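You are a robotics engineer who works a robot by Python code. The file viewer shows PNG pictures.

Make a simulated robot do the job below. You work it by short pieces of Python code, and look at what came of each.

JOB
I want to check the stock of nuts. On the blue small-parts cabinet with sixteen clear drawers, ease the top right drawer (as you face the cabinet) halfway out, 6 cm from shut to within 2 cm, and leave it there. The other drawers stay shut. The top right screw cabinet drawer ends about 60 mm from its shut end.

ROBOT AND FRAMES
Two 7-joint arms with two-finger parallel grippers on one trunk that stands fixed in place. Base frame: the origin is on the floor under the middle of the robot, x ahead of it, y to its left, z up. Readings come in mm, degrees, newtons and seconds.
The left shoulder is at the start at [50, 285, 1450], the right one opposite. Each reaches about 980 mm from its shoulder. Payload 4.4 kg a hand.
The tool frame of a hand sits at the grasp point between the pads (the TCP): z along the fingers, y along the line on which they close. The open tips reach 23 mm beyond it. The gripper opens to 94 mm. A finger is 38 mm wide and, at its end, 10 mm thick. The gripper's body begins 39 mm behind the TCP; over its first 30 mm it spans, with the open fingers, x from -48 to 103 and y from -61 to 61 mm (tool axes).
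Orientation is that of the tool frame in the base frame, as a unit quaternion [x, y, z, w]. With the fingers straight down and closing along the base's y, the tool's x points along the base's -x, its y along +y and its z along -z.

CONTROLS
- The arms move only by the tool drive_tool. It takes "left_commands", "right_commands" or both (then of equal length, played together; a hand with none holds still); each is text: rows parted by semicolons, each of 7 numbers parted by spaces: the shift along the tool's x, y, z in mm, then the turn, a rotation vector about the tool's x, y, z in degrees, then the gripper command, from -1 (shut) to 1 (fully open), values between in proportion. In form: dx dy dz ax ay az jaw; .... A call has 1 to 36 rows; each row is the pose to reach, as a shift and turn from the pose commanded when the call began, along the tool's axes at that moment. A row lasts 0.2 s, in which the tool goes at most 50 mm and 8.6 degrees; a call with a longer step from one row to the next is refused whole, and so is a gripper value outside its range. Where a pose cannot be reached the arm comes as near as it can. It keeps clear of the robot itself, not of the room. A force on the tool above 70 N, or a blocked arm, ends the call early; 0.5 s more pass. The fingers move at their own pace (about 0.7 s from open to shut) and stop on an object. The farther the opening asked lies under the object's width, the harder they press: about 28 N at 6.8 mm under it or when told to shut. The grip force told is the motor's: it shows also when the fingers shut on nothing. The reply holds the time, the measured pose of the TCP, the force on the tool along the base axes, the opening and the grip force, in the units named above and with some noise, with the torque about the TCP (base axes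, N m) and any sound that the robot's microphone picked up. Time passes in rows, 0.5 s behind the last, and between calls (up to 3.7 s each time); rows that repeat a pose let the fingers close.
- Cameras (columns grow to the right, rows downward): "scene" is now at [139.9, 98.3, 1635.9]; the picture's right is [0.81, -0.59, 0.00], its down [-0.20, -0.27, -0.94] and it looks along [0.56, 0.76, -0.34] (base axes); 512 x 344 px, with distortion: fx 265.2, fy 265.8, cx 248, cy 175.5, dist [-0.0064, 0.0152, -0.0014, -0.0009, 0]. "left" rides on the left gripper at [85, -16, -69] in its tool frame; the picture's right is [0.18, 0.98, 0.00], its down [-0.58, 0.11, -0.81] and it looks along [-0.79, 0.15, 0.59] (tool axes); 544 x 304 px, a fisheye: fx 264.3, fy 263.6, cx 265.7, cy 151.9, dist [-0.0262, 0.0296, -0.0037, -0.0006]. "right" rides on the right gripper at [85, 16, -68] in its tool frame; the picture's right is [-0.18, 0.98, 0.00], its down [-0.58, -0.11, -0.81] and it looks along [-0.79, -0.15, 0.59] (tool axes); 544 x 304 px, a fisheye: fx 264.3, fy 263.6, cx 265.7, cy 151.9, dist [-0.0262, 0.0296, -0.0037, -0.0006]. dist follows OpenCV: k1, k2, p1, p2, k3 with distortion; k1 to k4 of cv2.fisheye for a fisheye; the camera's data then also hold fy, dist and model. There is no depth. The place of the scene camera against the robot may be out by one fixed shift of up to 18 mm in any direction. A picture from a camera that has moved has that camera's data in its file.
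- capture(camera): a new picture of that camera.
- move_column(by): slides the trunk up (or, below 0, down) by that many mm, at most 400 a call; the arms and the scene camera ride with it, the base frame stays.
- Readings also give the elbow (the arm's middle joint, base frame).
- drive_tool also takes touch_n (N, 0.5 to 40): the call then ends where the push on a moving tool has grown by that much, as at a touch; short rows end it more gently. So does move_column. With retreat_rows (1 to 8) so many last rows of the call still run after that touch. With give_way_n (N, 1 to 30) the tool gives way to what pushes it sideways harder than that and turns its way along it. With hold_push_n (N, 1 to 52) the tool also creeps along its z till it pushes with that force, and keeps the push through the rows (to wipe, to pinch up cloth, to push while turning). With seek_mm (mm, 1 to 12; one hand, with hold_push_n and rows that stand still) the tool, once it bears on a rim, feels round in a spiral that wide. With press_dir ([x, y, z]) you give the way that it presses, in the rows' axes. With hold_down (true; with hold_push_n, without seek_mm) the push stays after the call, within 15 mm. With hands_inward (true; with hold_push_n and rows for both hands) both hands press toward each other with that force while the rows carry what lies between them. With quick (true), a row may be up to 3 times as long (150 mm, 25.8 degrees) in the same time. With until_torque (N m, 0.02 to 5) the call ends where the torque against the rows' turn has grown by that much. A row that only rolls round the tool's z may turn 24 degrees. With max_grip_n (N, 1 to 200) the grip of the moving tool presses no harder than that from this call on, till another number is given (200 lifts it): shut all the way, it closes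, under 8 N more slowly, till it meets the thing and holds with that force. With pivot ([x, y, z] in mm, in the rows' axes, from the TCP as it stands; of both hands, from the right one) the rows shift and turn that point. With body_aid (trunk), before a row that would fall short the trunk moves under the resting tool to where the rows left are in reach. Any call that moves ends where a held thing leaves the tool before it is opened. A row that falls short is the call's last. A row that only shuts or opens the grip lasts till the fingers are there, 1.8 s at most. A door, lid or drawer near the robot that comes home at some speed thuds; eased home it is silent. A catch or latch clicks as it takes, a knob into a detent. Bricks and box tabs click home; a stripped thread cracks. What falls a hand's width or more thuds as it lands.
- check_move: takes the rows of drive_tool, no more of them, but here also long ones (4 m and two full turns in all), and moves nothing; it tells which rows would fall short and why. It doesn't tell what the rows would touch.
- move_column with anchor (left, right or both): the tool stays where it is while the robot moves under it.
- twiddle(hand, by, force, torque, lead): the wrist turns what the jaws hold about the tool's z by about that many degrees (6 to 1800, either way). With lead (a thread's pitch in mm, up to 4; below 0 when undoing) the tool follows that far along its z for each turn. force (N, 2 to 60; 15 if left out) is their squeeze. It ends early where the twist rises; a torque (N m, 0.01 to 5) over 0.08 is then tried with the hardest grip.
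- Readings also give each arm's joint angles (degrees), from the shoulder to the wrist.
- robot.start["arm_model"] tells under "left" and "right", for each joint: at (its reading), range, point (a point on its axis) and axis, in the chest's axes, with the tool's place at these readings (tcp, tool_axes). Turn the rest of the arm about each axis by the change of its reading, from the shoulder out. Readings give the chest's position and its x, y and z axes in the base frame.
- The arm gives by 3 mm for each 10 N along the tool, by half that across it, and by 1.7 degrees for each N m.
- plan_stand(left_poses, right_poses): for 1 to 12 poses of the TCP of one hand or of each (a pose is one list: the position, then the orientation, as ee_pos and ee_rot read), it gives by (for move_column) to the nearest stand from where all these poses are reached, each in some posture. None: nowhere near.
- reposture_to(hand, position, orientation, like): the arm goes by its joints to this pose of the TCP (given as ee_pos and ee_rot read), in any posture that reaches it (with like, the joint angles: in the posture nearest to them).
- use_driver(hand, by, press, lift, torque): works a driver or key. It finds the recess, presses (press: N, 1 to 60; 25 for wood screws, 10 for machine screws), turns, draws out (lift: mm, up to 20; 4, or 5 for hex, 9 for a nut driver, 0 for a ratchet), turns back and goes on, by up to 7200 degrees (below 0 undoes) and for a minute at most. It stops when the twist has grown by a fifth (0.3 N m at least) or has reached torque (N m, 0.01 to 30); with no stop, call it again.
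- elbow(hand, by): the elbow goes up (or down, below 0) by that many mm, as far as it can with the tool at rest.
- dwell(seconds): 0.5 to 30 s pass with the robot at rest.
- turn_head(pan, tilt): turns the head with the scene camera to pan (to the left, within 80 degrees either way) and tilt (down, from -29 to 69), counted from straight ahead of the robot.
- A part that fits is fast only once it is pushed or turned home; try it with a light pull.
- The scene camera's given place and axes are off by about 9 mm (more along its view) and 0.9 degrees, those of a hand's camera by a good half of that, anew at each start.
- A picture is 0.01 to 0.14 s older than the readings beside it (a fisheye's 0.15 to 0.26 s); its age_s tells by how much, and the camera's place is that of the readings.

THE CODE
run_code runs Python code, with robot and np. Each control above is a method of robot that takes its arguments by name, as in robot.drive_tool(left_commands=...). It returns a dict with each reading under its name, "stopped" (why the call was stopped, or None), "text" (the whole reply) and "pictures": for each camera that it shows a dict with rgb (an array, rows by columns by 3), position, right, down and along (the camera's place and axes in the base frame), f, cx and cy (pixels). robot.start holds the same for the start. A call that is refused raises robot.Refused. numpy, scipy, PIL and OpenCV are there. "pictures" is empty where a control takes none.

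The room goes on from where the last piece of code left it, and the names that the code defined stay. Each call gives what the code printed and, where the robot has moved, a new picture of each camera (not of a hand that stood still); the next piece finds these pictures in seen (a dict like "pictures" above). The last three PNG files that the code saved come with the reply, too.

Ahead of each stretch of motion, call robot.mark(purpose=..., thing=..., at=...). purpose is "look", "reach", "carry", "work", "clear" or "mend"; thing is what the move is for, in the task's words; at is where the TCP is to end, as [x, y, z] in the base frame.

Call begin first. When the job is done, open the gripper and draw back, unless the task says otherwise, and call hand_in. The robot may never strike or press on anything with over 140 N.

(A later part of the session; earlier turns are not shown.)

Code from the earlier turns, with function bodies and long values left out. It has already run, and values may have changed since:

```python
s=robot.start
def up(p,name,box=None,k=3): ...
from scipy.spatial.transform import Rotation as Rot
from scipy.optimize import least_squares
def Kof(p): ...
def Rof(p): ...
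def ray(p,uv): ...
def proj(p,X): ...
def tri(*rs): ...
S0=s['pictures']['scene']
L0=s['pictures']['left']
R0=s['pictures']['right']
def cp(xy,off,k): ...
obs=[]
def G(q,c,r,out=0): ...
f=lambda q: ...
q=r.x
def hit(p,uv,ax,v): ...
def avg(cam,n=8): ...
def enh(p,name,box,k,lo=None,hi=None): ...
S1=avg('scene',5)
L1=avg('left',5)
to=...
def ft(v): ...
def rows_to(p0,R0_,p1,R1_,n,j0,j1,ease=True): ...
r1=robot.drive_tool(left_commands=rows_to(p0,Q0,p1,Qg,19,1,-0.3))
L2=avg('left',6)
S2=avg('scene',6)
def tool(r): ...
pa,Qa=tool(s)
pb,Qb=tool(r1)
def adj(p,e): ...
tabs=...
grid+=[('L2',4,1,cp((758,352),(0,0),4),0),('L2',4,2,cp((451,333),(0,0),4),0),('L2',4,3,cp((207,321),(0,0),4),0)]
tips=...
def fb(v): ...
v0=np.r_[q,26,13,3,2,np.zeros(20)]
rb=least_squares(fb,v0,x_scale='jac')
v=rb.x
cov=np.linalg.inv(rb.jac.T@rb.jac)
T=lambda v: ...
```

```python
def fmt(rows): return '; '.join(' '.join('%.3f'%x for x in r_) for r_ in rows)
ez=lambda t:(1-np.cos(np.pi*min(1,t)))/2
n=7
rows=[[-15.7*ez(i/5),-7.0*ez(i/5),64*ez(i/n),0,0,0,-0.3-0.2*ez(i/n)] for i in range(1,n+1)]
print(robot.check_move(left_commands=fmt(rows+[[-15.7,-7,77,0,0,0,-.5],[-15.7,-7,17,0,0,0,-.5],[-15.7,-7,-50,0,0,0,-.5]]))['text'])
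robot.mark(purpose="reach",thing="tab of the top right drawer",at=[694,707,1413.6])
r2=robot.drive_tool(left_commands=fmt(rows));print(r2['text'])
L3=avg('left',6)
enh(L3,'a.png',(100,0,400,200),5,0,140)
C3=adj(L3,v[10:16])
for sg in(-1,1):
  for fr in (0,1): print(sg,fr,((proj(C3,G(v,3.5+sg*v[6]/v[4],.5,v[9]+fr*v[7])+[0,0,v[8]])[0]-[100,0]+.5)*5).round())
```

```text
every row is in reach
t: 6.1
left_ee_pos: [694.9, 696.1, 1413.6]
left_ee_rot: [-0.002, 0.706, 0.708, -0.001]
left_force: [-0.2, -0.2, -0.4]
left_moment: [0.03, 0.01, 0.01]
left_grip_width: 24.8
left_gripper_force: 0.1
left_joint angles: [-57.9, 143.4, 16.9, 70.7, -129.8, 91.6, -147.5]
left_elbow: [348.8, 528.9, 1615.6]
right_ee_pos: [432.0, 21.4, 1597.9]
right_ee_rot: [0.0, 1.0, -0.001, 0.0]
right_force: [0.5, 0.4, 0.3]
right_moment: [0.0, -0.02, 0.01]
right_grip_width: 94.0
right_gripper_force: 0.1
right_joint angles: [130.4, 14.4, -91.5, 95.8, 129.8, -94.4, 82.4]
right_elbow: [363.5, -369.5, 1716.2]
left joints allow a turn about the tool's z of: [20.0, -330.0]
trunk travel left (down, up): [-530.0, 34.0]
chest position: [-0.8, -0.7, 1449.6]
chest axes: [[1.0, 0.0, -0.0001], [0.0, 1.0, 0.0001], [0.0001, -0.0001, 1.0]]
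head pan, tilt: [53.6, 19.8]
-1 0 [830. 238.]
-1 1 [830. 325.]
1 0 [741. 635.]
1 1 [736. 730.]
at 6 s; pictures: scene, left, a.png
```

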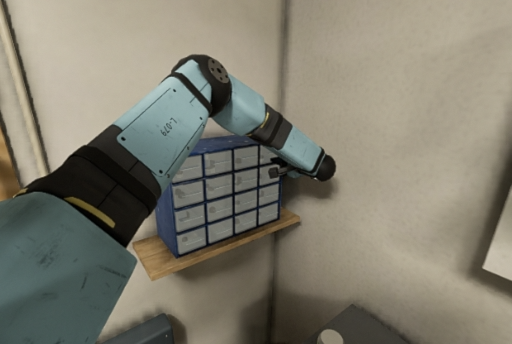

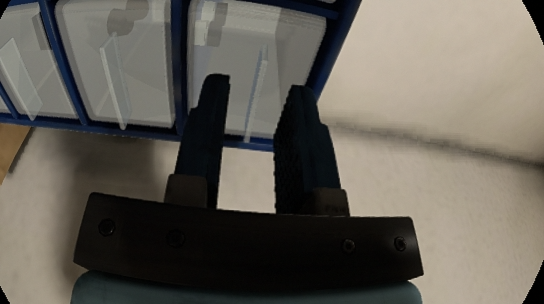

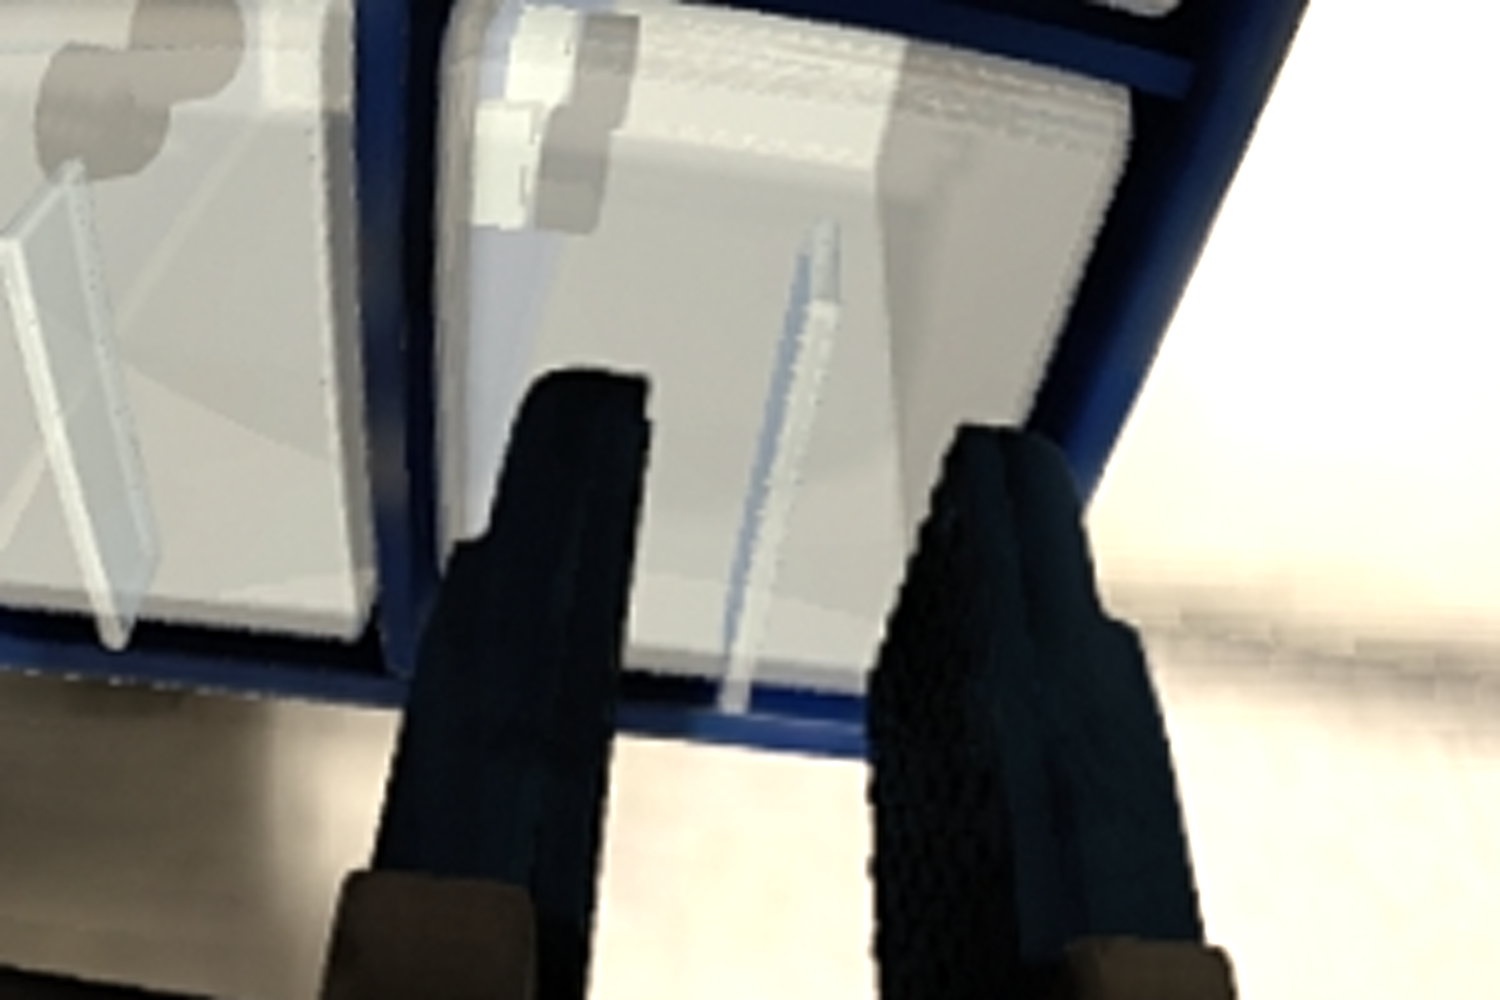

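```python
pc,Qc=tool(r2)
t3=[(3,r_,sg,fr,cp(xy,(100,0),5)) for r_,sg,fr,xy in [(0,-1,0,(826,218)),(0,-1,1,(822,303)),(0,1,1,(735,711)),(1,-1,0,(72,163)),(1,-1,1,(6,243)),(1,1,1,(117,648)),(1,1,0,(150,555))]]
def fb3(v):
    C=adj(L3,v[10:16]);C['position']=C['position']+v[30:33]
    o=[fb(v[:30]),v[30:33]/.7]
    for c,r_,sg,fr,uv in t3:o.append((proj(C,G(v,c+.5+sg*v[6]/v[4],r_+.5,v[9]+fr*v[7])+[0,0,v[8]])[0]-uv)/.7)
    return np.concatenate(o)
rb=least_squares(fb3,np.r_[v[:30],0,0,0],x_scale='jac');v=rb.x
print(v.round(2),np.degrees(v[3]),rb.fun[-17:].round(1),rb.cost)
print(T(v).round(1));print('in tool',Qc.inv().apply(T(v).reshape(2,3)-pc-v[30:33]))
print(Qc.inv().apply(L3['position']-pc))
```

```text
[ 352.32  739.74 1444.54   -0.     97.97   73.49   27.34   14.5     5.78    4.06    3.73   -0.53    2.29   -0.23   -0.59    0.04   -2.16    5.57   -0.63
   -0.18    0.25    0.35   -0.98    0.43    0.46    0.13    0.17    0.02    1.43   -0.91    0.07   -1.49    0.06] -0.06657119865923423 [ 0.1 -2.1  0.1 -0.   1.1  1.4  0.8 -0.2  0.2 -0.5 -0.3 -0.5 -0.6 -1.3 -1.   0.2  0.4] 44.63345191913465
[ 695.2  735.3 1413.6  695.2  720.8 1413.6]
in tool [[-0.40758514 -0.20480016 40.6730607 ]
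 [-0.32924352 -0.16371677 26.17400808]]
[ 88.31279828 -15.98199719 -68.17158812]
at 6 s; pictures: none, as the robot has not moved
```

```python
robot.mark(purpose="reach",thing="tab of the top right drawer",at=[695,710,1413.6])
r3=robot.drive_tool(left_commands=fmt([[0,0,z,0,0,0,-.5] for z in (3.5,8,12,14)]),touch_n=4)
print(r3['stopped'],r3['left_ee_pos'],r3['left_force'])
if r3['stopped'] is None:
    r4=robot.drive_tool(left_commands=fmt([[0,0,0,0,0,0,-1]]));print(r4['text'])
L4=avg('left',4);enh(L4,'a.png',(100,0,400,200),5,0,140)
```

```text
None [694.9, 708.5, 1412.2] [-0.3, 0.8, -0.9]
t: 8.0
left_ee_pos: [694.7, 709.2, 1413.7]
left_ee_rot: [-0.002, 0.706, 0.708, -0.001]
left_force: [-2.2, -0.3, -0.3]
left_mean force: [-0.38, 0.47, -0.11]
left_moment: [-0.01, -0.03, -0.02]
left_grip_width: 2.7
left_gripper_force: 27.7
left_joint angles: [-58.1, 142.9, 16.3, 69.4, -130.0, 90.1, -147.9]
left_elbow: [346.9, 535.2, 1612.5]
right_ee_pos: [431.6, 21.6, 1598.0]
right_ee_rot: [0.0, 1.0, -0.001, 0.0]
right_force: [0.0, 1.4, 0.4]
right_mean force: [-0.05, 0.31, 0.06]
right_moment: [-0.02, 0.0, 0.0]
right_grip_width: 94.0
right_gripper_force: 0.1
right_joint angles: [130.3, 14.4, -91.5, 95.8, 129.8, -94.4, 82.4]
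right_elbow: [363.5, -369.5, 1716.2]
left joints allow a turn about the tool's z of: [20.0, -330.0]
trunk travel left (down, up): [-530.0, 34.0]
chest position: [-1.1, -0.5, 1449.6]
chest axes: [[1.0, 0.0, 0.0002], [0.0, 1.0, 0.0], [-0.0002, 0.0, 1.0]]
head pan, tilt: [53.6, 19.8]
at 8 s; pictures: scene, left, a.png
```

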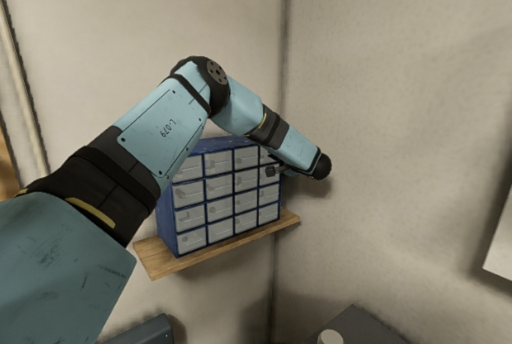

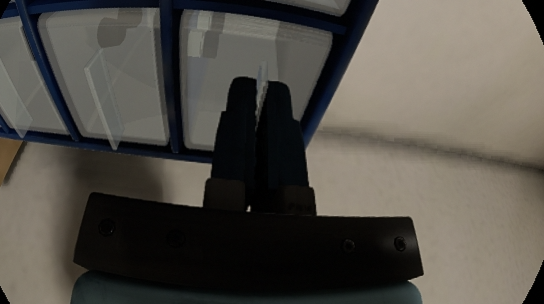

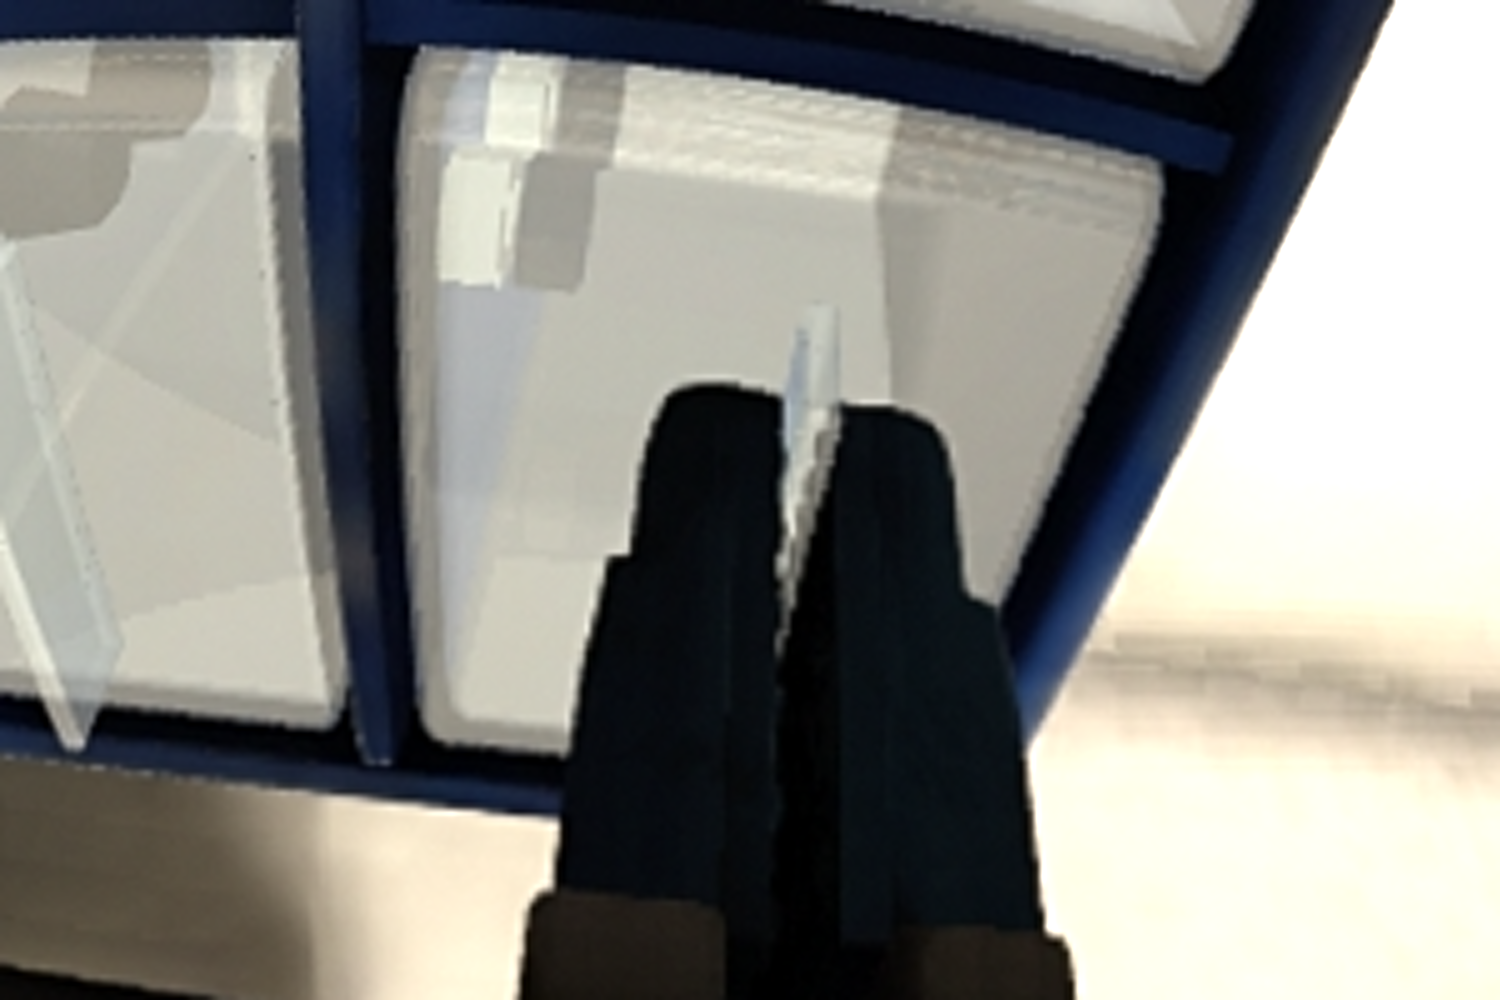

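```python
robot.mark(purpose="work",thing="top right drawer, pulled out 60 mm",at=[694.7,649.2,1413.7])
n=14
r5=robot.drive_tool(left_commands=fmt([[0,0,-60.3*ez(i/n),0,0,0,-1] for i in range(1,n+1)]));print(r5['text'])
L5=avg('left',4);enh(L5,'a.png',(100,0,400,200),5,0,140)
```

```text
t: 11.0
left_ee_pos: [693.7, 649.4, 1412.7]
left_ee_rot: [-0.002, 0.706, 0.708, -0.001]
left_force: [-2.3, -0.3, 0.4]
left_moment: [-0.06, 0.01, 0.01]
left_grip_width: 2.7
left_gripper_force: 28.2
left_joint angles: [-57.2, 145.9, 18.1, 74.6, -127.6, 95.9, -145.7]
left_elbow: [357.2, 514.5, 1625.2]
right_ee_pos: [431.6, 21.7, 1598.0]
right_ee_rot: [0.0, 1.0, -0.001, 0.0]
right_force: [-0.3, 0.1, 0.2]
right_moment: [0.03, 0.0, 0.01]
right_grip_width: 94.0
right_gripper_force: 0.0
right_joint angles: [130.3, 14.5, -91.5, 95.8, 129.8, -94.4, 82.4]
right_elbow: [363.5, -369.5, 1716.2]
left joints allow a turn about the tool's z of: [20.0, -320.0]
trunk travel left (down, up): [-530.0, 34.0]
chest position: [-1.1, -0.4, 1450.0]
chest axes: [[1.0, 0.0, 0.0002], [0.0, 1.0, -0.0001], [-0.0002, 0.0001, 1.0]]
head pan, tilt: [53.6, 19.8]
at 11 s; pictures: scene, left, a.png
```

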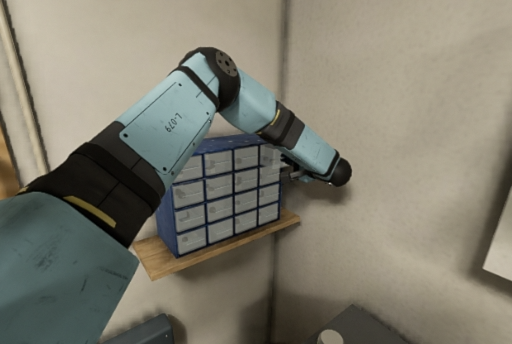

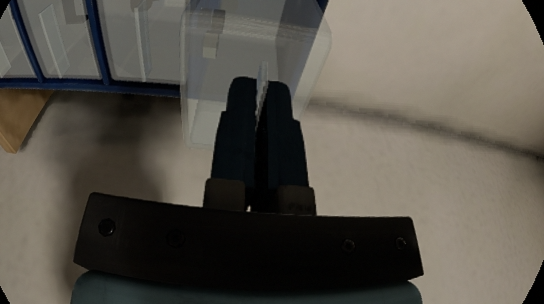

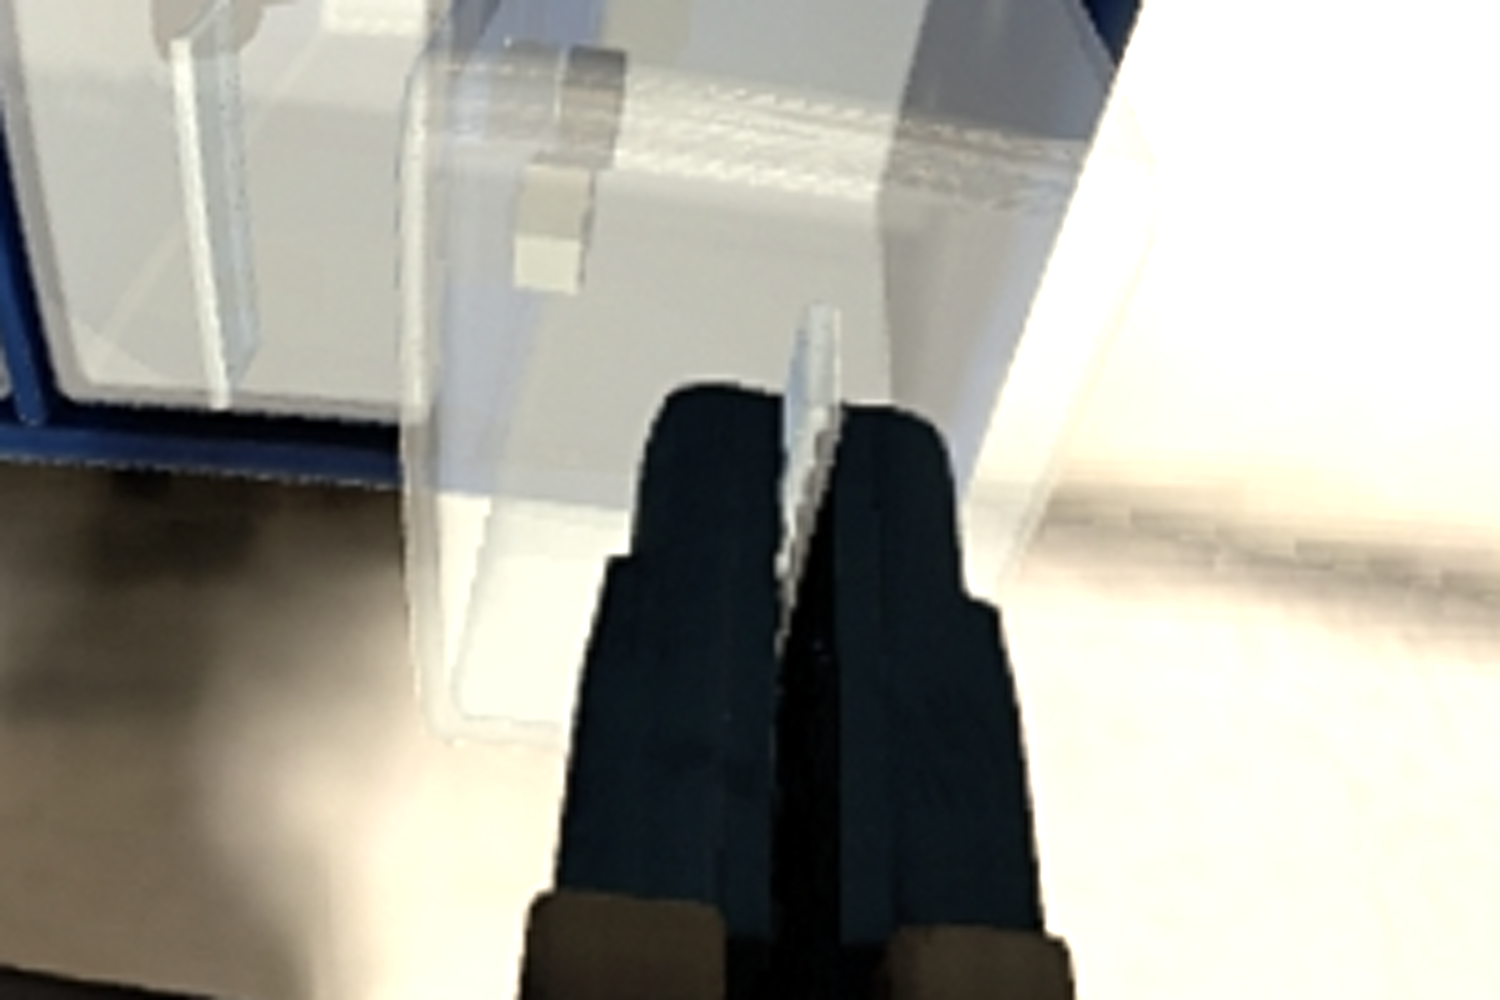

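```python
n=9
rows=[[0,0,0,0,0,0,-0.5]]+[[0,0,-100*ez(i/n),0,0,0,-0.5+1.5*min(1,i/7)] for i in range(1,n+1)]
ck=robot.check_move(left_commands=fmt(rows))['text'];print(ck)
if 'every row is in reach' in ck:
    robot.mark(purpose="clear",thing="top right drawer",at=[694,549,1413])
    r6=robot.drive_tool(left_commands=fmt(rows));print(r6['text'])
    L6=avg('left',4);S6=avg('scene',5)
    enh(L6,'a.png',(0,0,360,130),4,0,190);enh(S6,'c.png',(160,120,360,270),6,0,190)
    C=adj(L6,v[10:16])
    for out in (40,60,80):
        print(out,[((proj(C,G(v,3.5+sg*v[6]/v[4],.5,v[9]+v[7]+out)+[0,0,v[8]])[0]+.5)*4).round() for sg in (-1,1)])
```

```text
every row is in reach
t: 13.8
left_ee_pos: [695.1, 551.1, 1412.8]
left_ee_rot: [0.0, 0.708, 0.706, 0.0]
left_force: [0.5, -0.3, -0.1]
left_moment: [0.01, -0.04, -0.01]
left_grip_width: 93.5
left_gripper_force: 0.0
left_joint angles: [-60.1, 146.8, 30.9, 80.0, -130.4, 109.2, -146.3]
left_elbow: [367.2, 507.1, 1611.5]
right_ee_pos: [431.8, 21.5, 1597.8]
right_ee_rot: [0.0, 1.0, -0.001, 0.0]
right_force: [0.3, -0.4, -0.3]
right_moment: [0.02, 0.0, -0.02]
right_grip_width: 94.0
right_gripper_force: 0.1
right_joint angles: [130.4, 14.4, -91.5, 95.7, 129.8, -94.5, 82.4]
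right_elbow: [363.5, -369.5, 1716.2]
left joints allow a turn about the tool's z of: [20.0, -320.0]
trunk travel left (down, up): [-530.0, 34.0]
chest position: [-0.8, -0.7, 1449.8]
chest axes: [[1.0, 0.0, 0.0], [0.0, 1.0, 0.0001], [0.0, -0.0001, 1.0]]
head pan, tilt: [53.6, 19.8]
40 [array([1057.,  -53.]), array([1008.,  184.])]
60 [array([1057.,  -20.]), array([1005.,  234.])]
80 [array([1057.,   19.]), array([1000.,  292.])]
at 14 s; pictures: scene, left, a.png, c.png
```

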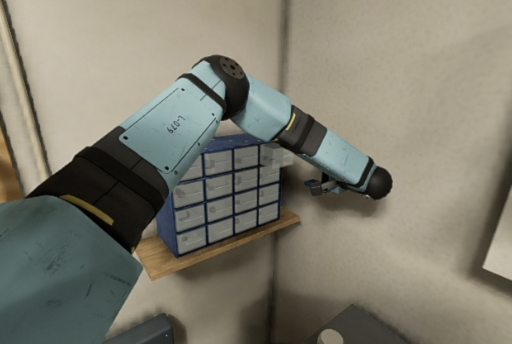

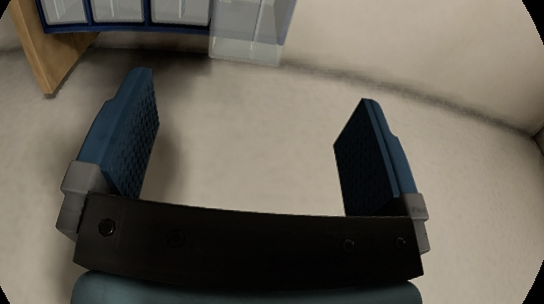

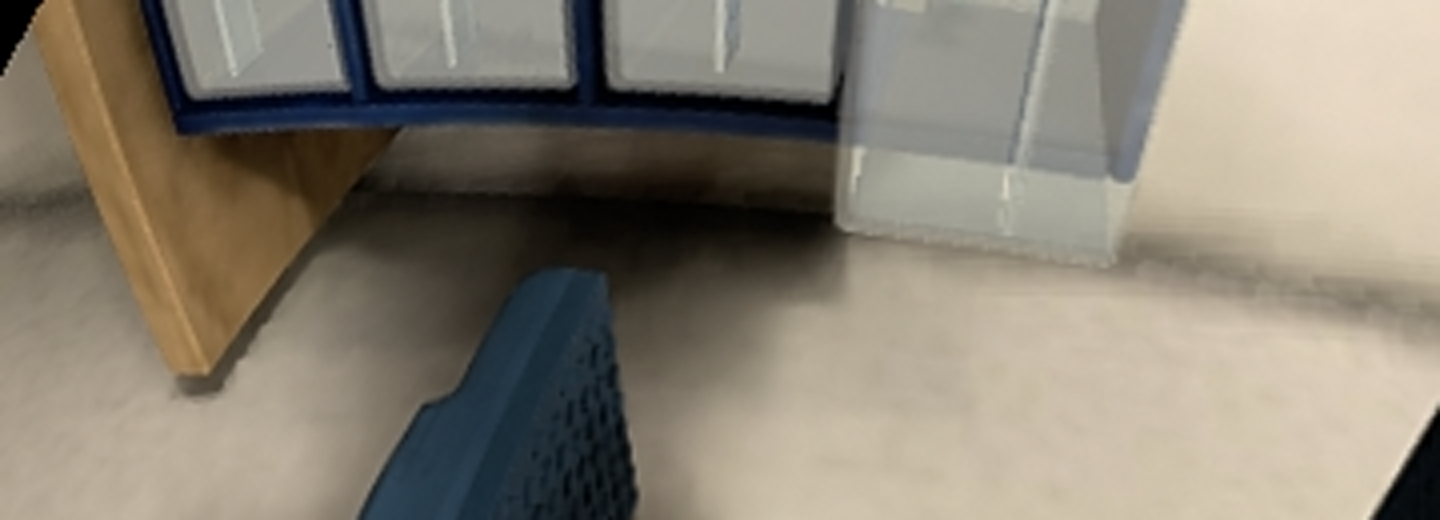

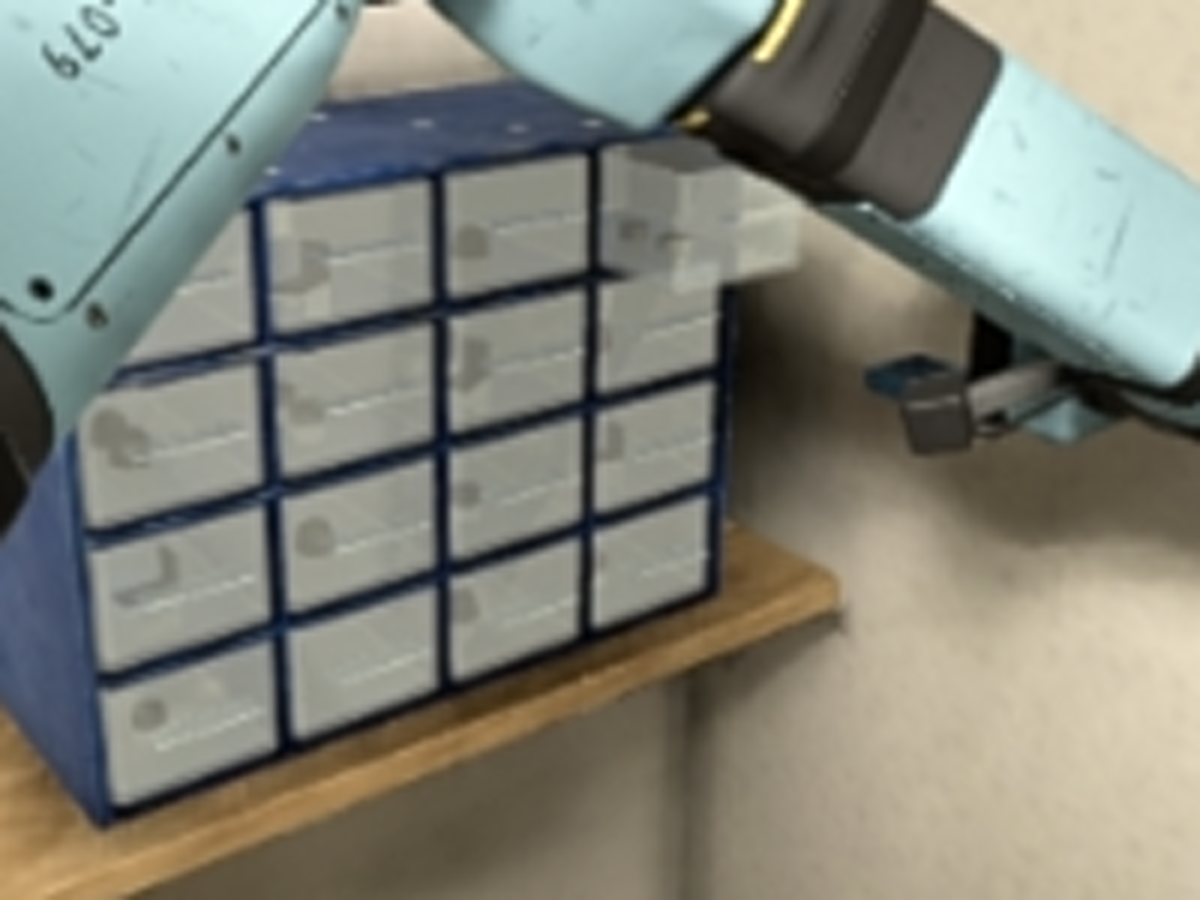

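Request:
hand_in()

```text
Handed in.
```

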